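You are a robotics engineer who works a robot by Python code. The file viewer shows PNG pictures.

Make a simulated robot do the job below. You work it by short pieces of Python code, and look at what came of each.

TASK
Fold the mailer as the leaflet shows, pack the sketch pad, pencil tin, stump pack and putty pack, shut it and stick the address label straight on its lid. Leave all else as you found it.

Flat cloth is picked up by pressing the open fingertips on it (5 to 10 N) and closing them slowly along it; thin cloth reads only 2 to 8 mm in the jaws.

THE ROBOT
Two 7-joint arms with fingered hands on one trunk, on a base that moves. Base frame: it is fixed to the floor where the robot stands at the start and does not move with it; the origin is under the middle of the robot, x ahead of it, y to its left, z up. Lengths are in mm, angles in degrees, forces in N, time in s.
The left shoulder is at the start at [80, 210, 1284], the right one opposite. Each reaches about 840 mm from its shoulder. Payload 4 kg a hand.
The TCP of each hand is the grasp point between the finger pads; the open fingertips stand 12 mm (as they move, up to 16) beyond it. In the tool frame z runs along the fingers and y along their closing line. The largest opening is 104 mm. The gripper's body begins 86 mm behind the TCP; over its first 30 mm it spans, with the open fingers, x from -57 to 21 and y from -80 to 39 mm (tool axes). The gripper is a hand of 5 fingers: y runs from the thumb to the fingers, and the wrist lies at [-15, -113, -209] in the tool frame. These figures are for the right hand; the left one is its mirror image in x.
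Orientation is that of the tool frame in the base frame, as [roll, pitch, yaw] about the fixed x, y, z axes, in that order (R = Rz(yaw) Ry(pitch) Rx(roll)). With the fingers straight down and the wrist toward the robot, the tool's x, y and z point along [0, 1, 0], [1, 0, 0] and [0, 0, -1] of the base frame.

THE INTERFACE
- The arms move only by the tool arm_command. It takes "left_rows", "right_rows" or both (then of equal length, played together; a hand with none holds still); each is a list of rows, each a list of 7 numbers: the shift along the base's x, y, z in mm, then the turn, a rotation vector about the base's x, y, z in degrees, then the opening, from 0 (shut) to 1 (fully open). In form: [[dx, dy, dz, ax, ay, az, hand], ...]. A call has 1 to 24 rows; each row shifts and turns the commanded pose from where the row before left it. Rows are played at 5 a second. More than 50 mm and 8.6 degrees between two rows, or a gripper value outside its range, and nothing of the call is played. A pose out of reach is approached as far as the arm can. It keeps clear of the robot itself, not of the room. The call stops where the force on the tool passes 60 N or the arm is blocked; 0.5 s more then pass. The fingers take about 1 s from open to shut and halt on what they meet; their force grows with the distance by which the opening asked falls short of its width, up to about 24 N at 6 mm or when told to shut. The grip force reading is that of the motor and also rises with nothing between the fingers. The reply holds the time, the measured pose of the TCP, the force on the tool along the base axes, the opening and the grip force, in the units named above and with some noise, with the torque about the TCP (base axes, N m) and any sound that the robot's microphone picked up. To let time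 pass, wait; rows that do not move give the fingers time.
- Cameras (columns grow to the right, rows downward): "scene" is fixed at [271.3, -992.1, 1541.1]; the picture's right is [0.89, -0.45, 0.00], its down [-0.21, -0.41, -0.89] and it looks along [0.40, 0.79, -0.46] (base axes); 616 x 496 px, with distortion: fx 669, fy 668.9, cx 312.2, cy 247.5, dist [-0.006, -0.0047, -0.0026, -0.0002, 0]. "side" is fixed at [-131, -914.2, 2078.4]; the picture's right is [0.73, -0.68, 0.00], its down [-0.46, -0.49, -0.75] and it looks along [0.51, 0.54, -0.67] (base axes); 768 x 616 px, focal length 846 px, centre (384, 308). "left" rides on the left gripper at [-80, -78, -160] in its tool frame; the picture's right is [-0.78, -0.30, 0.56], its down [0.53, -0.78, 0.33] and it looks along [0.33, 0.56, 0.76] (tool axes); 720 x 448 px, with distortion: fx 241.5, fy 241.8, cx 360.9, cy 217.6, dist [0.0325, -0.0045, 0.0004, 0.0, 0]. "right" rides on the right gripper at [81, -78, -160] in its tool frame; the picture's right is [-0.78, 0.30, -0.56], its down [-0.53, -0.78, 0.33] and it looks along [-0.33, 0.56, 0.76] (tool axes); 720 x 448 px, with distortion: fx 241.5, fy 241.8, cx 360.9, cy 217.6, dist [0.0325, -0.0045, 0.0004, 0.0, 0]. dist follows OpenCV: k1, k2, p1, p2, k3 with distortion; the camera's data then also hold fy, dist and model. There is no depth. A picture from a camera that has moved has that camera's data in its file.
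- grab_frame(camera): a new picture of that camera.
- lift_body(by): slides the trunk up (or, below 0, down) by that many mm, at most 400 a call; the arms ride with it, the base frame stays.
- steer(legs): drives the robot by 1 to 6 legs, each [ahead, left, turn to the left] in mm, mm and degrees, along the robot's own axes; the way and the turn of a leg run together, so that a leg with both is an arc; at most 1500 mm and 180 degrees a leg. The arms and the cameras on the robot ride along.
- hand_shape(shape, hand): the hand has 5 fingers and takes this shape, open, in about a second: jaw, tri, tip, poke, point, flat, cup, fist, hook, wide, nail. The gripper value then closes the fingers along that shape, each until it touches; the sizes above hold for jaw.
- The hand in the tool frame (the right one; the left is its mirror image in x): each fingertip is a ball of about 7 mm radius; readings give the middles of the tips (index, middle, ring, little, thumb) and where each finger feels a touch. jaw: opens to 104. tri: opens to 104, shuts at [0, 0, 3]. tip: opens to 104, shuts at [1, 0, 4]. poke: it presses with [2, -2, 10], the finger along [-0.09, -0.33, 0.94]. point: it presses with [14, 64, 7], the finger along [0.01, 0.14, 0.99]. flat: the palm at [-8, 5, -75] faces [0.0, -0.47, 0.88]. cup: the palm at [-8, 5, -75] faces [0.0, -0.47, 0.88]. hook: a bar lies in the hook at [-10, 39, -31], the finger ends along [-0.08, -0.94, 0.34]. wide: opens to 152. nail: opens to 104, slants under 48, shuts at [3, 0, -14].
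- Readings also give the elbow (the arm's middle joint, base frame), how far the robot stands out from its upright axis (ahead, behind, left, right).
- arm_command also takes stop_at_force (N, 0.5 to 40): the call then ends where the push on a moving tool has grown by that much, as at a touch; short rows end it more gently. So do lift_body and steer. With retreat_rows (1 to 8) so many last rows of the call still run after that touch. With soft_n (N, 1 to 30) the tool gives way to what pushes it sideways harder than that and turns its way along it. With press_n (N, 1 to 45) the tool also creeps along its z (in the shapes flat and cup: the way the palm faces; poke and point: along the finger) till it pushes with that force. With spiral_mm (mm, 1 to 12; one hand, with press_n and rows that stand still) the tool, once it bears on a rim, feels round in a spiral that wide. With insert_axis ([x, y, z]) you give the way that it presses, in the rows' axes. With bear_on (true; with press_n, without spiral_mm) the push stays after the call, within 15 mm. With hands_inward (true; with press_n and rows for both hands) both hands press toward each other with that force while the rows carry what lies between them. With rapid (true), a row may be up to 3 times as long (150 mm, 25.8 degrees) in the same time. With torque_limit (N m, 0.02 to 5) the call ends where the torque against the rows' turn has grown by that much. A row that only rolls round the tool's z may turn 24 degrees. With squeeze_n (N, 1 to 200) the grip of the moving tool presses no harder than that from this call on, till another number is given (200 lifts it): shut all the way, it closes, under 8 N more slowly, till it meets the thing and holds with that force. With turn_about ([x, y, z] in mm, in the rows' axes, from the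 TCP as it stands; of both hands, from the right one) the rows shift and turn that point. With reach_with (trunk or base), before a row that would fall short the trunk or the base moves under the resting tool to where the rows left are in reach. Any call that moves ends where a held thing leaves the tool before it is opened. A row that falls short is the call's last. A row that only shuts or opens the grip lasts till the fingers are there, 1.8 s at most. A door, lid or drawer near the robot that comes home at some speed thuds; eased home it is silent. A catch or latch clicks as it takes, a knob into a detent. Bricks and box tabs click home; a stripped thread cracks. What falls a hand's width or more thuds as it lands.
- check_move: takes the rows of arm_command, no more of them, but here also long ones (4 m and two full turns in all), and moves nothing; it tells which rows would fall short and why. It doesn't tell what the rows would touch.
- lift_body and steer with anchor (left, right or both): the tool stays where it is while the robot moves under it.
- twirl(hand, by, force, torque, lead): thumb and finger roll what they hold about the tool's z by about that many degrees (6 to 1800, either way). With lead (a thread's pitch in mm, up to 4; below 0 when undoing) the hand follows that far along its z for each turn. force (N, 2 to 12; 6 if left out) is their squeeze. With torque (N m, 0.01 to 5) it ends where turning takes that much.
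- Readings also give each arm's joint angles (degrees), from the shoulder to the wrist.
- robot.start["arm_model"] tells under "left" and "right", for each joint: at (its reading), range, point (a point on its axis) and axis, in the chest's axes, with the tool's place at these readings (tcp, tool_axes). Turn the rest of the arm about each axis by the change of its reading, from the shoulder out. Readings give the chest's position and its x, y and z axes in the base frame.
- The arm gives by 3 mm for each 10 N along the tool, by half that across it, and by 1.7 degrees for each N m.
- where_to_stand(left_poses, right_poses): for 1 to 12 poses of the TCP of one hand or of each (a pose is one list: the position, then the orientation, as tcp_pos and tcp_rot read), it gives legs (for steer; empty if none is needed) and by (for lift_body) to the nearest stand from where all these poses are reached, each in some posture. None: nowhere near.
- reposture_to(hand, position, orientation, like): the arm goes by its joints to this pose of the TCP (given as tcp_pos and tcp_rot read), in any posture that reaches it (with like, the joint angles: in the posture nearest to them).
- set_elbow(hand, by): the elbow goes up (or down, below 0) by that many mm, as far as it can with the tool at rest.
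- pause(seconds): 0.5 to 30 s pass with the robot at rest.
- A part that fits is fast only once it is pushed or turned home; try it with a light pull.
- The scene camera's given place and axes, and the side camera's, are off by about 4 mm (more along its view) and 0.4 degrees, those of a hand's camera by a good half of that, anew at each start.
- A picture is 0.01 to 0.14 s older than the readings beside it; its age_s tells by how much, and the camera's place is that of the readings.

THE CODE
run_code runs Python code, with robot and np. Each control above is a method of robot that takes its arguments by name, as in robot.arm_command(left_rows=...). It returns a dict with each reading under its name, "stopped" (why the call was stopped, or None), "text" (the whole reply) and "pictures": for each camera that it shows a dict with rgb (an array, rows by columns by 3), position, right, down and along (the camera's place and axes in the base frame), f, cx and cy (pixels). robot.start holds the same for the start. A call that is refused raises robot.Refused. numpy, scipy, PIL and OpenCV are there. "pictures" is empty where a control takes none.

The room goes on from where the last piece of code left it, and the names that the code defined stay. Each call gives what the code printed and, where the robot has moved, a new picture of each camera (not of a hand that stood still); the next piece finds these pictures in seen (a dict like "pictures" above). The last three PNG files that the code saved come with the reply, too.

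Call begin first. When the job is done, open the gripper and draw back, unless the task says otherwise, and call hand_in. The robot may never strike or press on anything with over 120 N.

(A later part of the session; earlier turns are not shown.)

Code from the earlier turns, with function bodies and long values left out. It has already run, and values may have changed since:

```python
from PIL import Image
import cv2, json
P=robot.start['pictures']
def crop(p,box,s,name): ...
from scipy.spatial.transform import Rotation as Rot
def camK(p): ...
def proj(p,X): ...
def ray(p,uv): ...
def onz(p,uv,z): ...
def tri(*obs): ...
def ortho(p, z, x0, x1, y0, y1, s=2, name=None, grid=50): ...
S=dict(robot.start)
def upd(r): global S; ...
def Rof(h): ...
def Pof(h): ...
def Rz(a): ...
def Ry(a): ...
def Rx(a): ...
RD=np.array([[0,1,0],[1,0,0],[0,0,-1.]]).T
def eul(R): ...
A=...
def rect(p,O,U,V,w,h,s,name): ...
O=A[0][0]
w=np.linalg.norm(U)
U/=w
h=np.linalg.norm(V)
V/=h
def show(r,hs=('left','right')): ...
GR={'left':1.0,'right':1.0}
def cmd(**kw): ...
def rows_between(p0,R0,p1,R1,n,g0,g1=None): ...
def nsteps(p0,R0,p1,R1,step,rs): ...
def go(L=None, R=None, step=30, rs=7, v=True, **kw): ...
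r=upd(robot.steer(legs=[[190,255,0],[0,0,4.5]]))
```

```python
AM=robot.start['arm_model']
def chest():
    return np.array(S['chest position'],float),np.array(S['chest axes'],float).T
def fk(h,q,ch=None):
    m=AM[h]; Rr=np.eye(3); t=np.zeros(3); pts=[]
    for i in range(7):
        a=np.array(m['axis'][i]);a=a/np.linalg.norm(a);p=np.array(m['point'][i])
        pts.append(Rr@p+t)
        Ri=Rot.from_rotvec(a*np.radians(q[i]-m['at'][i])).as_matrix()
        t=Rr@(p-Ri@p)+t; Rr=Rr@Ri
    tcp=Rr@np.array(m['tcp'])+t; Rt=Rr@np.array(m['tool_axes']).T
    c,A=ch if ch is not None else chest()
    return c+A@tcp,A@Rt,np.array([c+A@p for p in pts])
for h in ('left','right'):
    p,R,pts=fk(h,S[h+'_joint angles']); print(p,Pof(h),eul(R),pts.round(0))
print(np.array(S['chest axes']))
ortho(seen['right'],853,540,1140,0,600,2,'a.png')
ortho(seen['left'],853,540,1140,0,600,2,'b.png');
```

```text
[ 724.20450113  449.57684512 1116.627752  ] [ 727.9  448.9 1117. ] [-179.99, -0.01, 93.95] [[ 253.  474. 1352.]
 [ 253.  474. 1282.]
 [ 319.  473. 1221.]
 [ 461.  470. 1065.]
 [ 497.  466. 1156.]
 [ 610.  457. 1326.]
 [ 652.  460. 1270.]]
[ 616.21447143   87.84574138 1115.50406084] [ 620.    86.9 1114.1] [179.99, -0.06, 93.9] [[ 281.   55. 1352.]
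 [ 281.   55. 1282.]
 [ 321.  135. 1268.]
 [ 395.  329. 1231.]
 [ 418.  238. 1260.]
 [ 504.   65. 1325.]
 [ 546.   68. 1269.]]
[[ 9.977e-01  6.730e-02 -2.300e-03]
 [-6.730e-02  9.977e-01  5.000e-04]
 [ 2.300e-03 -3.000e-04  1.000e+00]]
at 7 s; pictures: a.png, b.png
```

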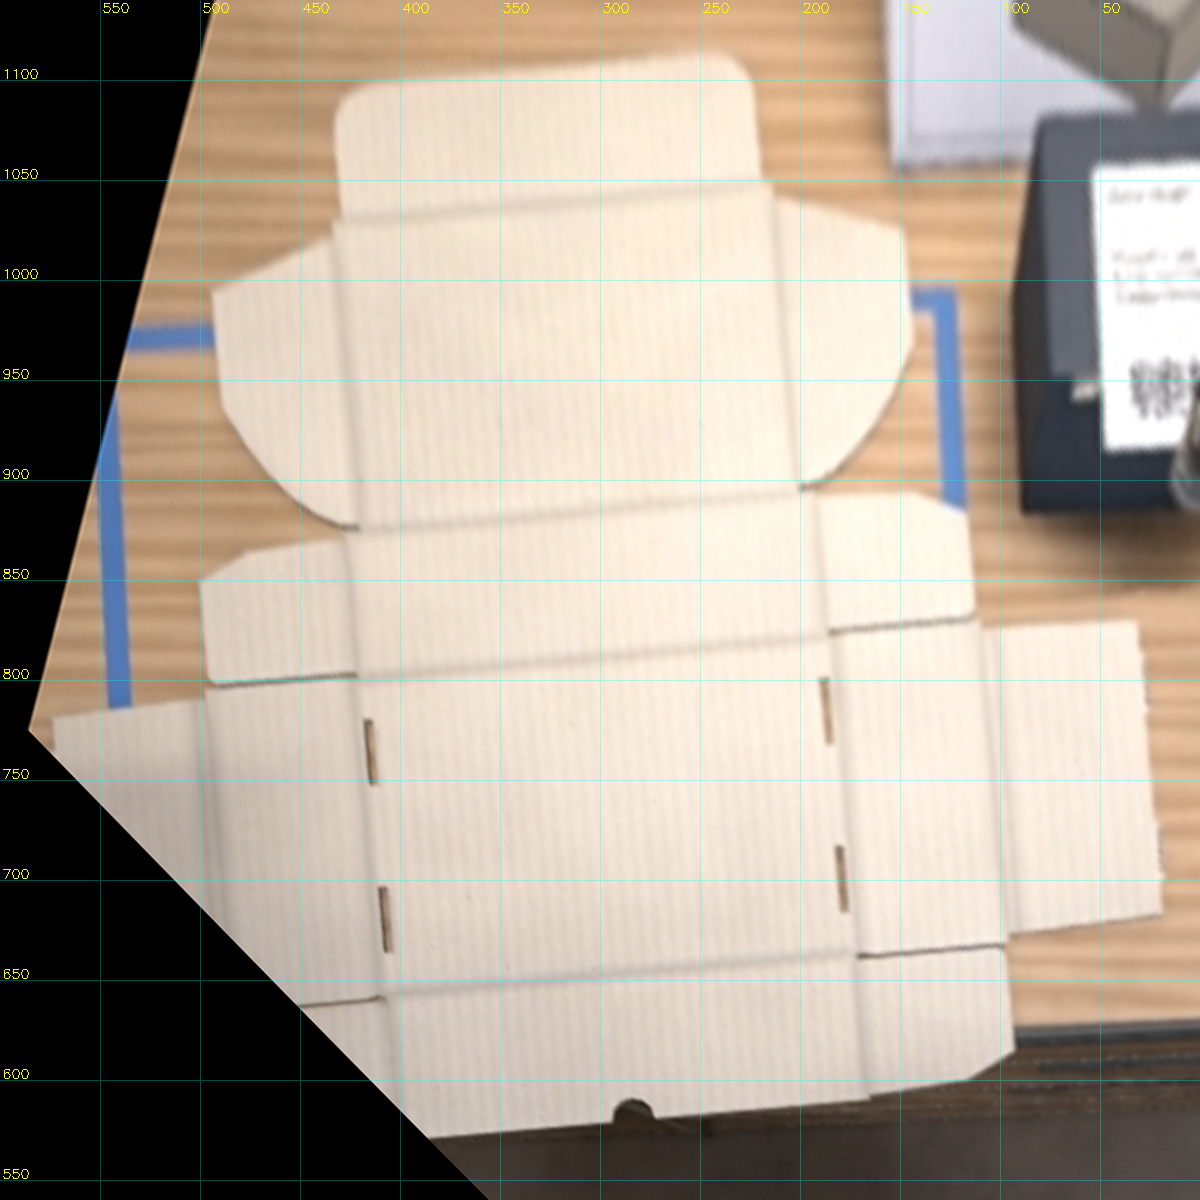

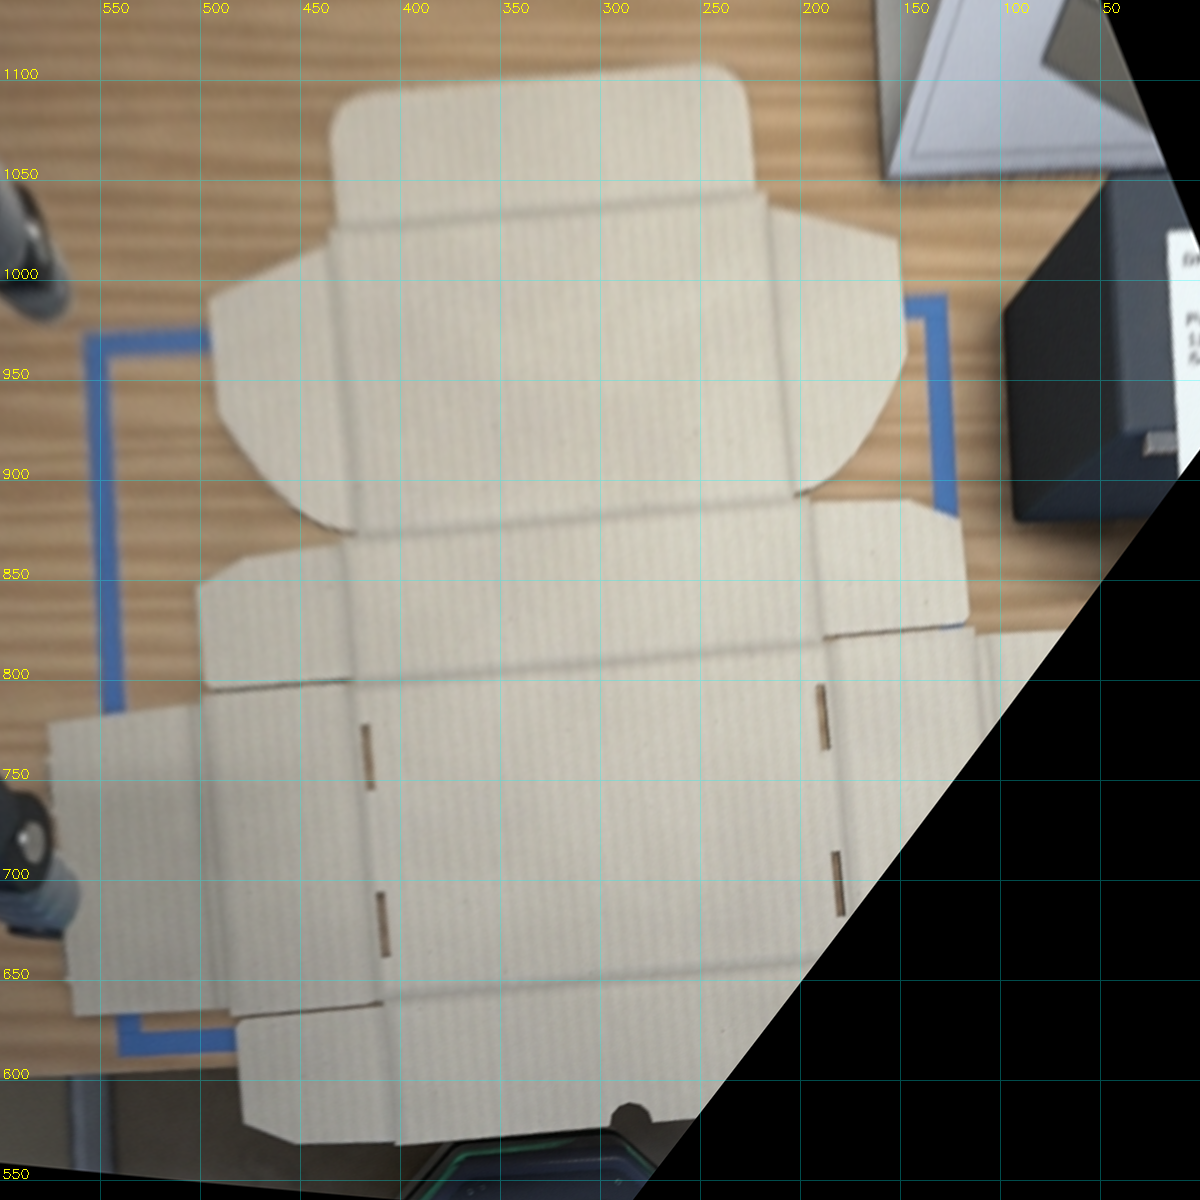

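```python
from scipy.optimize import least_squares
LIM=np.array(AM['left']['range'])
def ik(h,p,R,q0=None,ch=None,sw=None,wl=1.0):
    # sw: wished elbow swivel weight (elbow outward)
    sg=1 if h=='left' else -1
    if q0 is None: q0=S[h+'_joint angles']
    q0=np.clip(np.array(q0,float),LIM[:,0]+1,LIM[:,1]-1)
    c,A=ch if ch is not None else chest()
    def f(q):
        pp,RR,pts=fk(h,q,(c,A))
        mar=np.minimum(q-LIM[:,0],LIM[:,1]-q)
        e=A.T@(pts[3]-c)
        return np.r_[pp+A[:,0]*3.7-p,Rot.from_matrix(RR@R.T).as_rotvec(degrees=True)*3,wl*0.03*np.maximum(0,30-mar),0.004*(sg*e[1]-(330 if sw is None else sw))]
    s=least_squares(f,q0,bounds=(LIM[:,0],LIM[:,1]))
    pp,RR,pts=fk(h,s.x,(c,A))
    return s.x.round(1),round(float(np.linalg.norm(s.fun[:6])),1),round(float(np.minimum(s.x-LIM[:,0],LIM[:,1]-s.x).min()),1),pts[3].round(0)
def iks(h,p,R,ch=None,n=8):
    rng=np.random.default_rng(0); out=[]
    for i in range(n):
        q0=[-10,20,0,100,0,-80,0] if i==0 else rng.uniform(LIM[:,0]*0.7,LIM[:,1]*0.7)
        r=ik(h,p,R,q0,ch)
        if r[1]<5 and not any(np.abs(r[0]-o[0]).max()<10 for o in out): out.append(r)
    return out
r=upd(robot.lift_body(by=100)); show(r)
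for o in iks('right',np.array([680,100,1100.]),Rz(5)@RD): print(o)
for o in iks('right',np.array([730,230,900.]),Rz(5)@RD): print(o)
```

```text
L p=[727.6, 450.3, 1215.3] rot=[-180.0, 0.0, 93.8] F=[-0.3, 0.0, 0.7] w=103.4 g=0.1
R p=[619.8, 88.1, 1213.7] rot=[-179.8, -0.1, 93.9] F=[-0.2, 1.2, 0.4] w=103.9 g=0.1
t=9.3 stopped=None 
(array([ 53.1,  34.8, -66.5, 114.3,  20.4, -90.3,  25.9]), 0.0, 24.7, array([ 377.,  -80., 1133.]))
(array([ 28.5,  45.4, -95.6,  74.1,  12. , -55.9,  67.9]), 0.0, 51.4, array([ 470.,  -51., 1174.]))
at 9 s; pictures: scene, right, left, side
```

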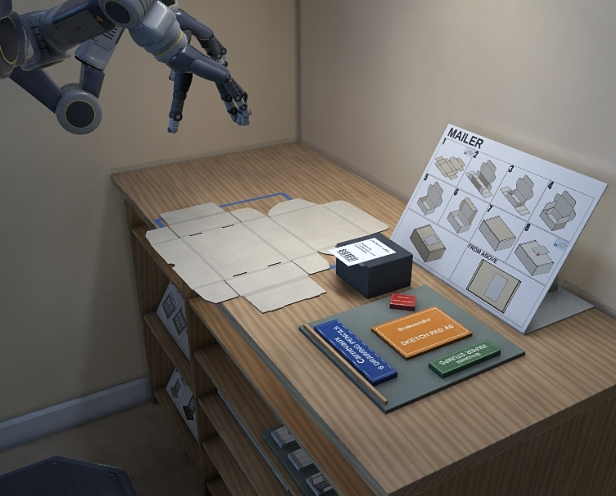

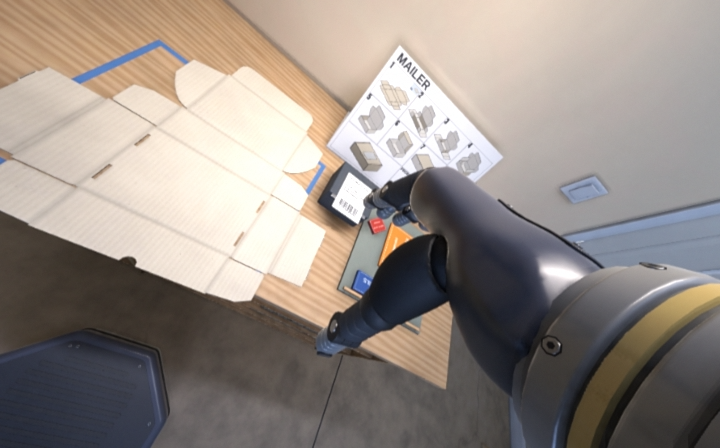

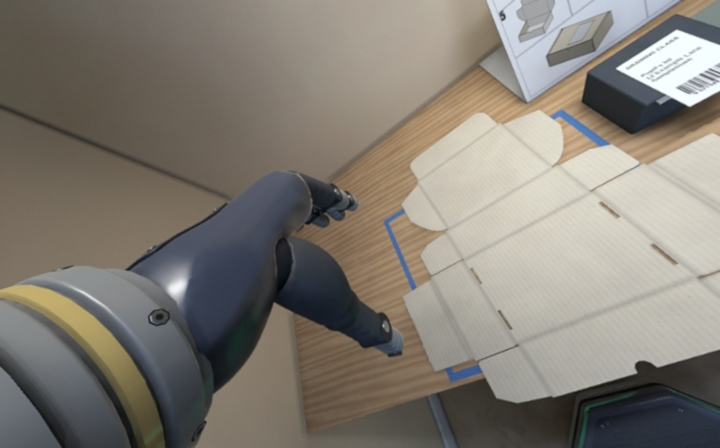

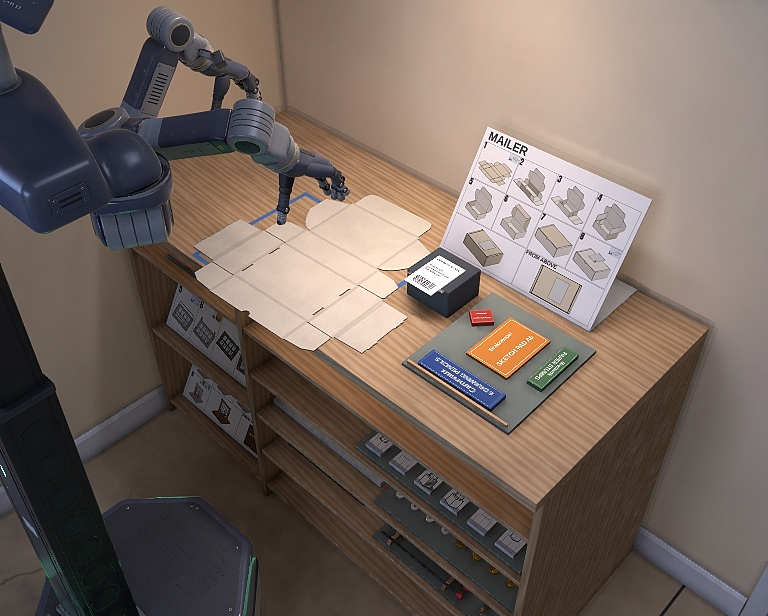

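```python
PB=dict(seen)  # clean pictures of the flat blank
q=ik('right',np.array([700,60,1120.]),Rz(5)@RD,[53,35,-66,114,20,-90,26]); print(q)
r=upd(robot.reposture_to(hand='right',position=[700,60,1120],orientation=eul(Rz(5)@RD),like=q[0].tolist())); print(r['text'])
r=go(L=([690,480,1120],Rz(5)@RD)); print(S['left_joint angles'],S['left_elbow'])
```

```text
(array([ 53.5,  38.4, -58.3, 110.9,  26.6, -91.1,  19.1]), 0.0, 23.9, array([ 385.,  -90., 1142.]))
clock: 13.9
left_tcp_pos: [728.0, 447.6, 1216.6]
left_tcp_rot: [-180.0, 0.0, 93.8]
left_force: [0.0, 1.4, -0.6]
left_torque: [0.01, 0.0, 0.01]
left_gripper_width: 103.4
left_gripper_force: 0.0
left_shape: jaw
left_fingertips: [[-5.8, 57.7, 2.6], [11.1, 59.2, 4.5], [28.4, 60.1, -0.3], [43.2, 57.2, -18.7], [-0.3, -59.1, 2.1]]
left_joint angles: [-5.2, 47.7, -1.9, 98.8, -3.0, -109.6, 5.1]
left_elbow: [463.1, 468.9, 1166.7]
right_tcp_pos: [700.6, 59.4, 1118.9]
right_tcp_rot: [179.9, 0.1, 94.9]
right_force: [0.1, -0.3, 0.2]
right_torque: [-0.03, 0.02, 0.01]
right_gripper_width: 103.9
right_gripper_force: 0.0
right_shape: jaw
right_fingertips: [[6.0, 57.8, 2.8], [-10.9, 58.9, 3.4], [-27.6, 58.5, -0.2], [-43.2, 57.1, -19.0], [-0.2, -58.4, 1.4]]
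right_joint angles: [51.3, 37.1, -55.9, 110.8, 24.8, -91.9, 18.0]
right_elbow: [385.8, -84.5, 1133.2]
trunk travel left (down, up): [-758.0, 82.0]
robot x, y, heading: [188.8, 260.9, 4.0]
stands out: [628.0, 270.0, 279.0, 425.0]
chest position: [192.8, 258.0, 1383.3]
chest axes: [[0.9977, 0.0674, -0.0026], [-0.0674, 0.9977, 0.0005], [0.0026, -0.0003, 1.0]]
L p=[690.2, 480.6, 1121.0] rot=[-179.9, -0.1, 94.8] F=[-0.3, 0.5, -0.5] w=103.7 g=0.0
t=15.8 stopped=None left joints allow a turn about the tool's z of: [200.0, -190.0]
[-1.3, 27.1, -0.2, 107.3, -1.5, -97.4, 1.8] [373.0, 476.9, 1105.8]
at 16 s; pictures: scene, right, left, side
```

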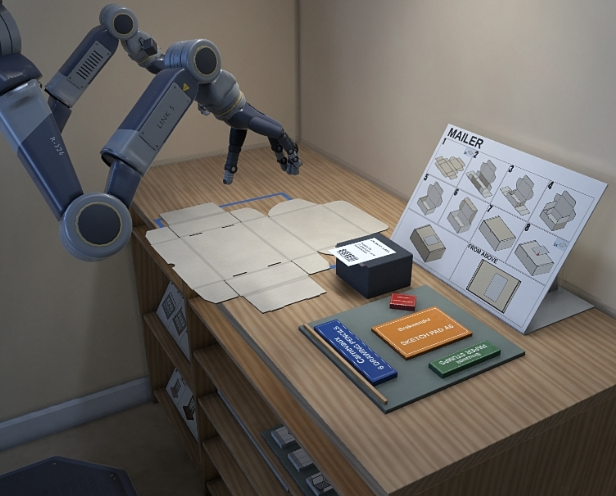

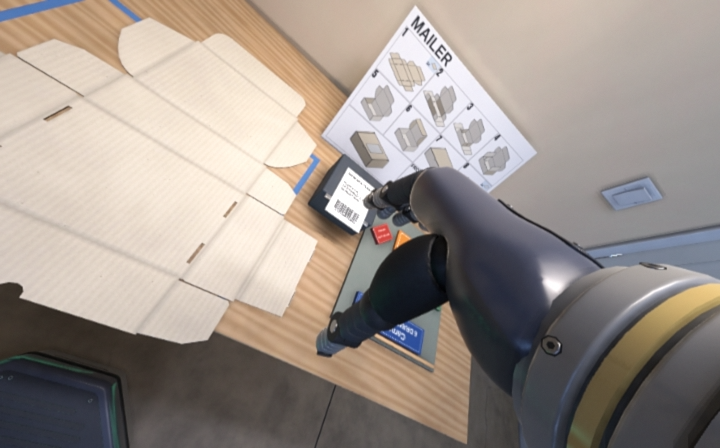

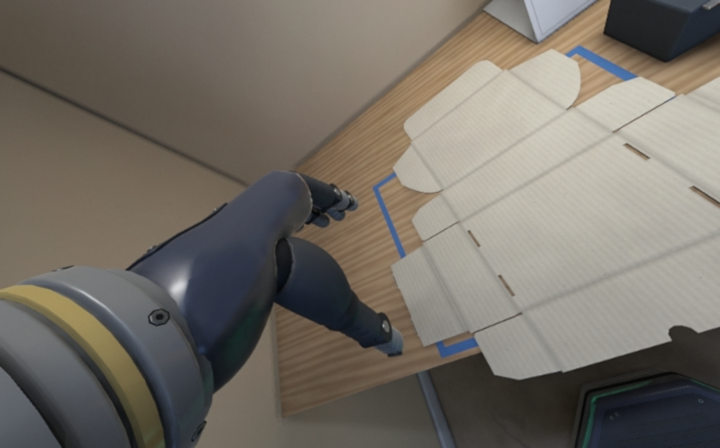

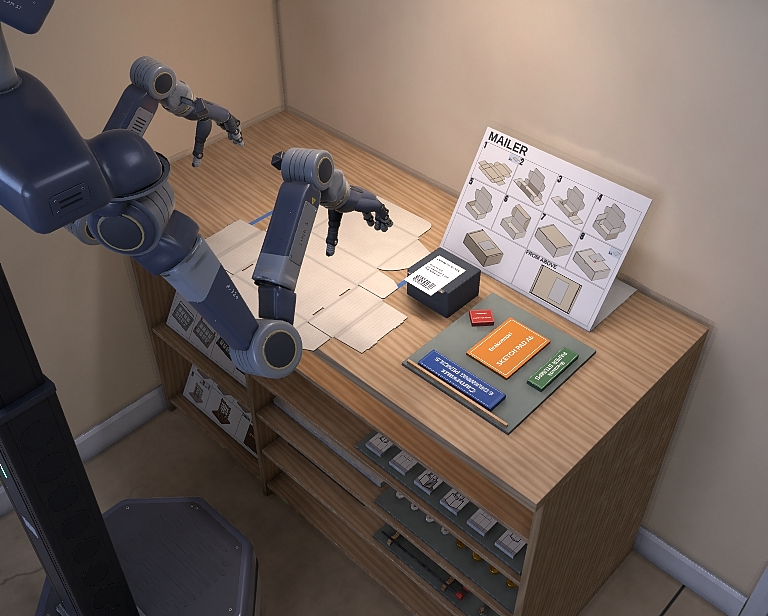

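```python
CAM={'left':(np.array([-80,-78,-160.]),np.array([[-0.78,-0.30,0.56],[0.53,-0.78,0.33],[0.33,0.56,0.76]])),
     'right':(np.array([81,-78,-160.]),np.array([[-0.78,0.30,-0.56],[-0.53,-0.78,0.33],[-0.33,0.56,0.76]]))}
def fakecam(h,p,R):
    c,A=CAM[h]; d=dict(P[h]); d['position']=np.array(p)+R@c; d['right'],d['down'],d['along']=(R@A.T).T; return d
RL=Rz(-95)@Ry(-35)@RD
pl=np.array([790,330,1130.])
fc=fakecam('left',pl,RL); print(fc['position'],proj(fc,[[660,170,1080],[620,170,1200],[720,170,1100]]))
print(ik('left',pl,RL))
```

```text
[ 723.87161778  492.04619222 1216.32536505] [[465.21994349 167.23509528]
 [444.87533745  60.51318331]
 [418.3552398  183.4558567 ]]
(array([  11.1,   72.1,  -67.4,   17.1,  135. ,  -90.4, -101.5]), 0.0, 15.1, array([ 524.,  564., 1284.]))
at 16 s; pictures: none, as the robot has not moved
```

```python
RL=Rz(-60)@Ry(-30)@RD
pl=np.array([720,400,1120.])
fc=fakecam('left',pl,RL); print(fc['position'],proj(fc,[[680,210,1050],[620,210,1150],[740,210,1050]]))
print(ik('left',pl,RL))
r=go(L=(pl,RL),R=([690,210,1040],Rz(5)@RD))
ims=[]
def cr(p,box,s=2): 
    im=Image.fromarray(p['rgb']).crop(box); return np.array(im.resize((int(im.width*s),int(im.height*s)),Image.LANCZOS))
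def grab(c): 
    r=robot.grab_frame(camera=c); return r['pictures'][c]
HS={}
for sh in ['poke','point','flat','nail','tip','jaw']:
    r=upd(robot.hand_shape(shape=sh,hand='right')); GR['right']=1.0
    print(sh,r['right_fingertips'],r['right_gripper_width'])
    HS[sh]=(grab('left'),grab('scene'),grab('right'),Pof('right'),Rof('right'))
Image.fromarray(np.vstack([np.hstack([cr(HS[s][0],(420,0,720,260),2) for s in row]) for row in (['poke','point','flat'],['nail','tip','jaw'])])).save('a.png')
Image.fromarray(np.vstack([np.hstack([cr(HS[s][1],(130,40,290,200),3.5) for s in row]) for row in (['poke','point','flat'],['nail','tip','jaw'])])).save('b.png')
```

```text
[ 576.94297695  487.7820323  1219.56406461] [[483.94876112 169.13843465]
 [505.61965278  59.67488373]
 [439.86220523 184.33654333]]
(array([ 43.8,  34.5, -45.9,  85.7,  81.5, -70.9, -58.2]), 0.0, 44.1, array([ 351.,  600., 1128.]))
L p=[718.7, 400.0, 1120.7] rot=[149.8, 0.3, 30.2] F=[0.3, -0.5, 0.6] w=103.7 g=0.0
R p=[689.3, 210.5, 1039.1] rot=[180.0, 0.1, 94.9] F=[0.2, 0.3, -0.6] w=103.9 g=0.1
t=18.6 stopped=None left joints allow a turn about the tool's z of: [140.0, -270.0] | right joints allow a turn about the tool's z of: [60.0, -210.0]
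poke [[2.3, 3.9, 4.1], [-9.3, -2.9, -42.0], [-24.7, -7.0, -52.4], [-38.0, -8.1, -56.9], [9.7, 0.0, -38.5]] 0.0
point [[13.4, 65.6, 0.0], [-10.3, -8.2, -54.8], [-25.3, -11.6, -57.3], [-38.1, -11.7, -61.7], [19.0, 33.1, -26.4]] 0.0
flat [[12.1, 93.4, -21.5], [-10.8, 99.1, -13.0], [-32.2, 89.9, -16.8], [-55.5, 66.8, -28.4], [41.6, 55.4, -46.2]] 0.0
nail [[-0.4, 58.3, 2.1], [-8.5, -3.9, -41.8], [-25.1, -6.5, -51.9], [-37.5, -7.9, -55.8], [8.0, -52.1, 4.0]] 99.6
tip [[-0.4, 58.3, 2.1], [-9.8, -3.5, -47.6], [-24.8, -7.2, -54.0], [-35.9, -8.1, -62.9], [-0.2, -58.8, 0.6]] 99.4
jaw [[5.0, 55.5, 3.2], [-11.0, 52.0, 5.1], [-27.0, 52.2, 2.0], [-44.3, 46.6, -14.1], [0.3, -58.1, 0.6]] 96.1
at 26 s; pictures: scene, right, left, side, a.png, b.png
```

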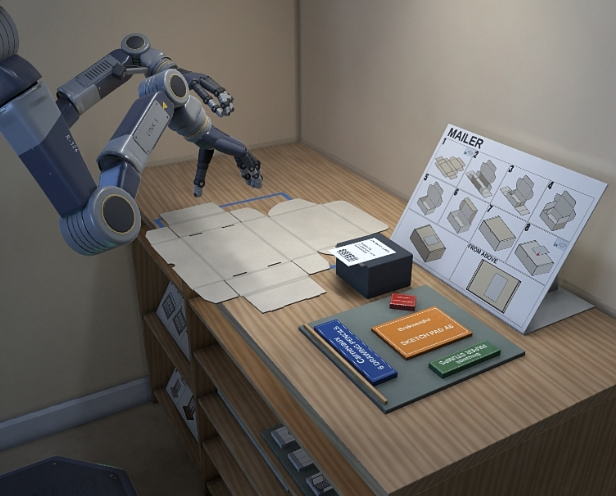

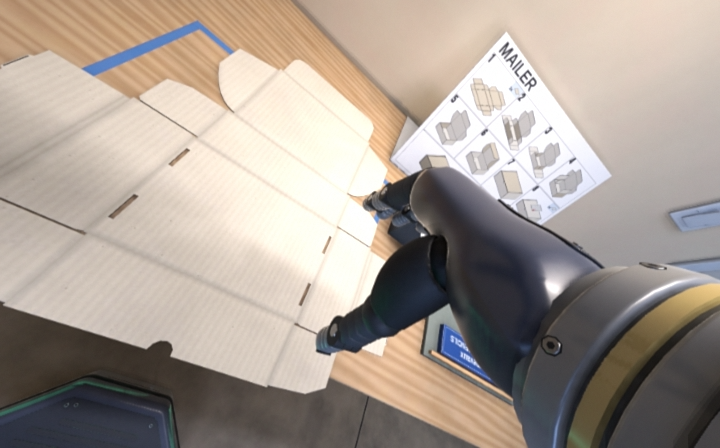

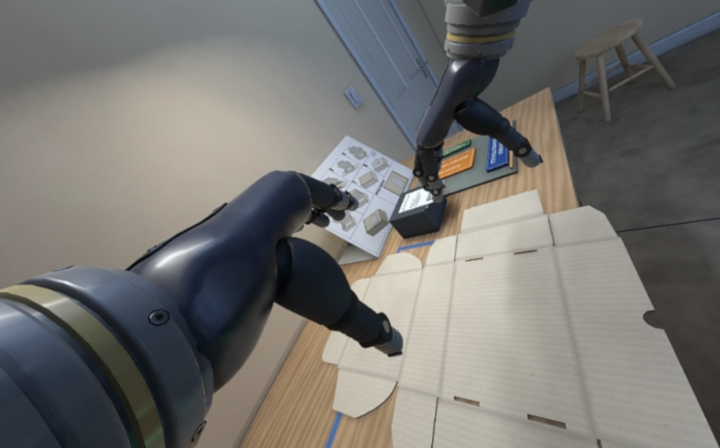

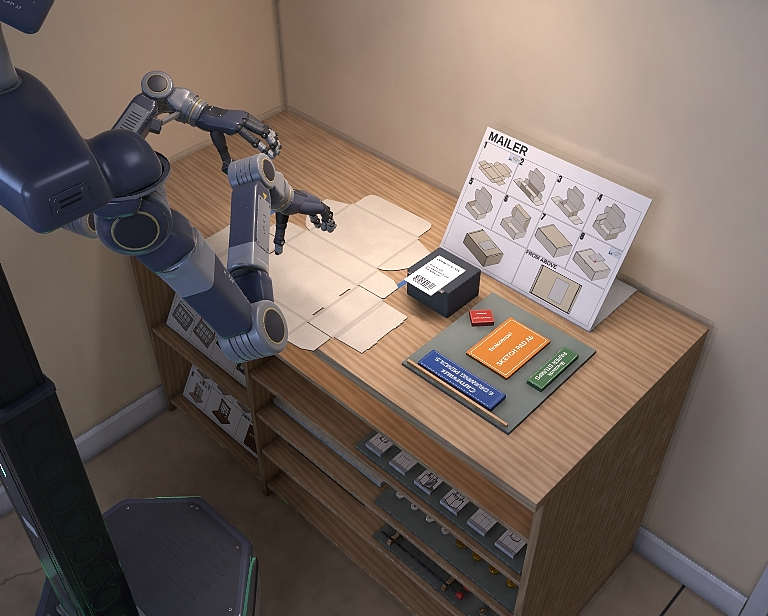

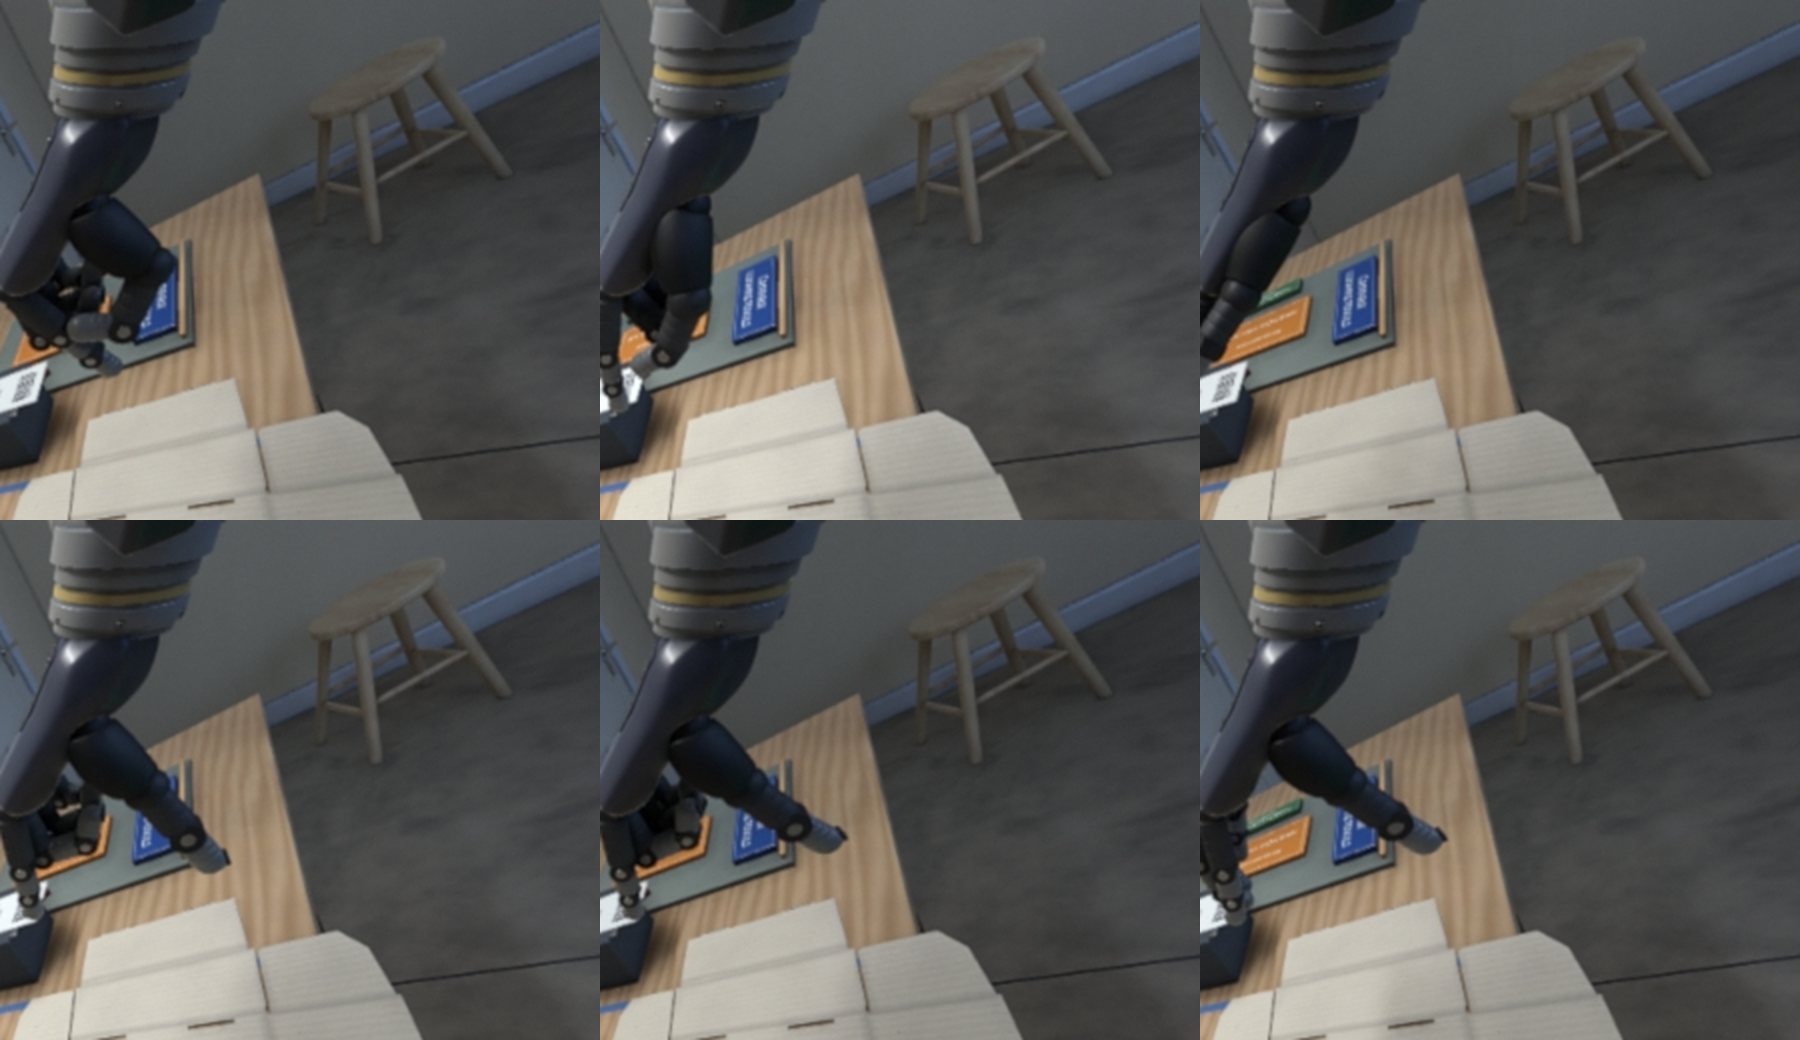

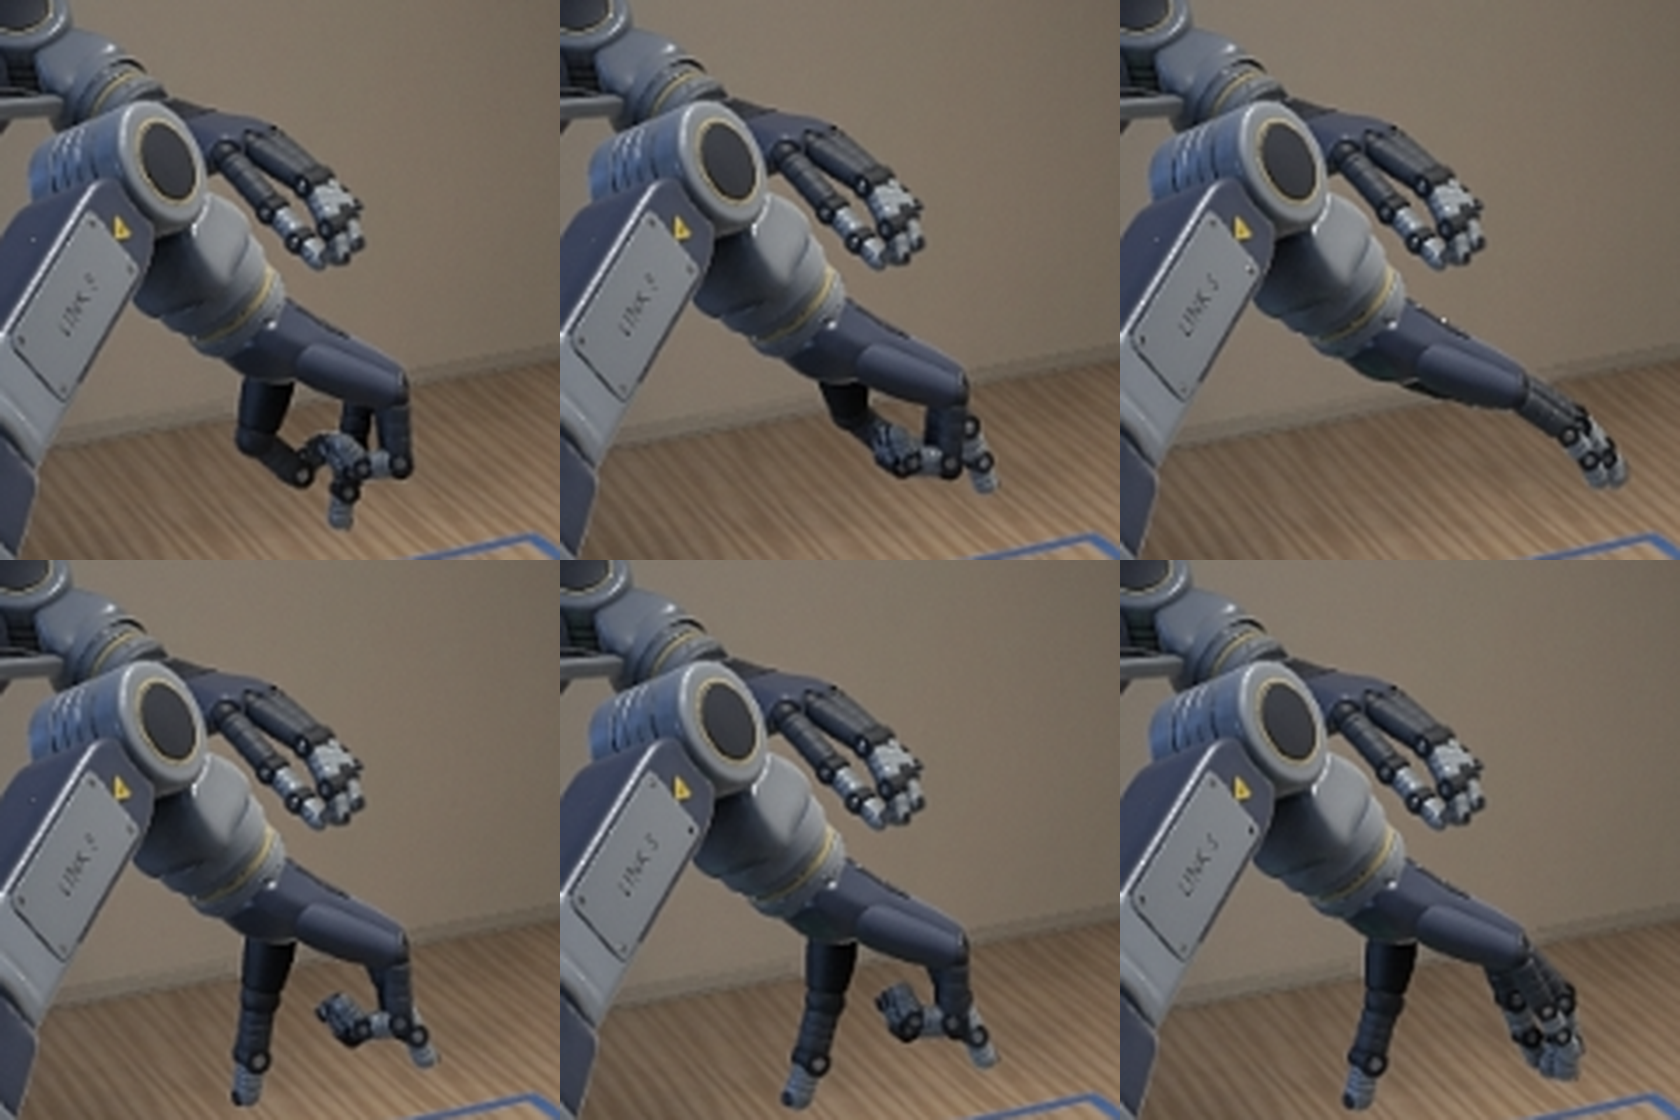

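```python
def toolview(p,tp,tR,x=5,s=1.6,lab=''):
    ys=np.arange(-150,130,1/s); zs=np.arange(-200,30,1/s)
    YY,ZZ=np.meshgrid(ys,zs)
    X=tp+np.stack([np.full(YY.size,x),YY.ravel(),ZZ.ravel()],1)@tR.T
    uv=proj(p,X).astype(np.float32)
    im=cv2.remap(p['rgb'],uv[:,0].reshape(YY.shape),uv[:,1].reshape(YY.shape),cv2.INTER_CUBIC)
    im=(255*(im/255.)**0.6).astype(np.uint8)
    for y in range(-150,130,50): c=int((y+150)*s); cv2.line(im,(c,0),(c,999),(0,255,255),1); cv2.putText(im,str(y),(c+2,12),0,0.4,(255,0,0),1)
    for z in range(-200,30,50): c=int((z+200)*s); cv2.line(im,(0,c),(999,c),(0,255,255),1); cv2.putText(im,str(z),(2,c-2),0,0.4,(255,0,0),1)
    cv2.putText(im,lab,(250,40),0,0.7,(255,0,0),2)
    return im
def grip(h,g,n=3,**kw): return cmd(**{h+'_rows':[[0,0,0,0,0,0,g]]*n},**kw)
r=go(R=([670,230,1010],Rz(20)@RD),v=False)
ims=[]
for sh,gs in [('jaw',[1,0.4,0.15,0]),('nail',[0.45,0.25,0]),('hook',[1,0]),('point',[1]),('poke',[1]),('flat',[1])]:
    r=upd(robot.hand_shape(shape=sh,hand='right'))
    for g in gs:
        r=grip('right',g); print(sh,g,r['right_fingertips'],r['right_gripper_width'])
        ims.append(toolview(grab('left'),Pof('right'),Rof('right'),lab=f'{sh} {g}'))
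Image.fromarray(np.vstack([np.hstack(ims[i:i+4]) for i in (0,4,8)])).save('a.png')
```

```text
jaw 1 [[5.8, 56.9, 3.2], [-10.7, 59.4, 3.1], [-26.8, 60.1, 1.2], [-43.3, 56.4, -18.3], [0.1, -58.9, 2.5]] 94.7
jaw 0.4 [[5.2, 28.7, 4.7], [-10.7, 28.6, 3.4], [-27.5, 28.5, 1.2], [-42.7, 30.1, -11.7], [-0.3, -29.3, 3.5]] 41.4
jaw 0.15 [[5.5, 15.3, 4.2], [-11.3, 14.1, 4.0], [-26.0, 15.7, 0.2], [-41.6, 17.2, -12.3], [0.1, -16.6, 3.5]] 15.4
jaw 0 [[1.5, 8.2, 4.3], [-10.5, 2.0, 3.3], [-27.4, 2.5, -0.1], [-43.1, 5.8, -11.9], [-1.2, 0.6, 2.2]] 0.0
nail 0.45 [[0.9, 30.0, -14.5], [-7.8, -4.0, -46.8], [-24.8, -7.1, -53.9], [-36.9, -8.6, -62.1], [0.9, -31.8, -13.7]] 46.3
nail 0.25 [[3.4, 20.2, -12.8], [-8.6, -3.2, -47.0], [-24.8, -7.1, -53.9], [-36.9, -8.6, -62.1], [1.8, -20.7, -14.7]] 24.7
nail 0 [[5.2, 2.7, -14.1], [-8.8, -3.4, -49.7], [-24.2, -6.8, -57.8], [-35.8, -7.7, -64.6], [3.7, -6.9, -14.4]] 0.1
hook 1 [[8.4, 32.8, -16.4], [-9.7, 36.6, -9.6], [-28.0, 31.0, -15.6], [-47.5, 20.9, -29.7], [50.1, 47.8, -40.9]] 40.0
hook 0 [[7.0, 3.2, -54.6], [-10.0, 3.0, -54.7], [-26.9, 0.5, -56.7], [-43.6, -1.5, -62.3], [38.9, 52.1, -43.0]] 0.6
point 1 [[13.1, 63.3, 0.0], [-9.7, -6.1, -57.9], [-24.3, -10.6, -63.0], [-36.8, -9.5, -67.1], [17.1, 30.4, -27.5]] 96.2
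poke 1 [[1.9, 1.7, 2.4], [-8.9, -4.3, -47.3], [-24.7, -7.2, -54.9], [-37.0, -9.0, -61.8], [7.0, -3.2, -42.1]] 0.2
flat 1 [[11.1, 96.0, -23.9], [-11.2, 106.7, -19.1], [-33.7, 97.3, -23.9], [-55.2, 77.0, -36.2], [39.6, 56.9, -47.1]] 0.0
at 54 s; pictures: scene, right, side, a.png
```

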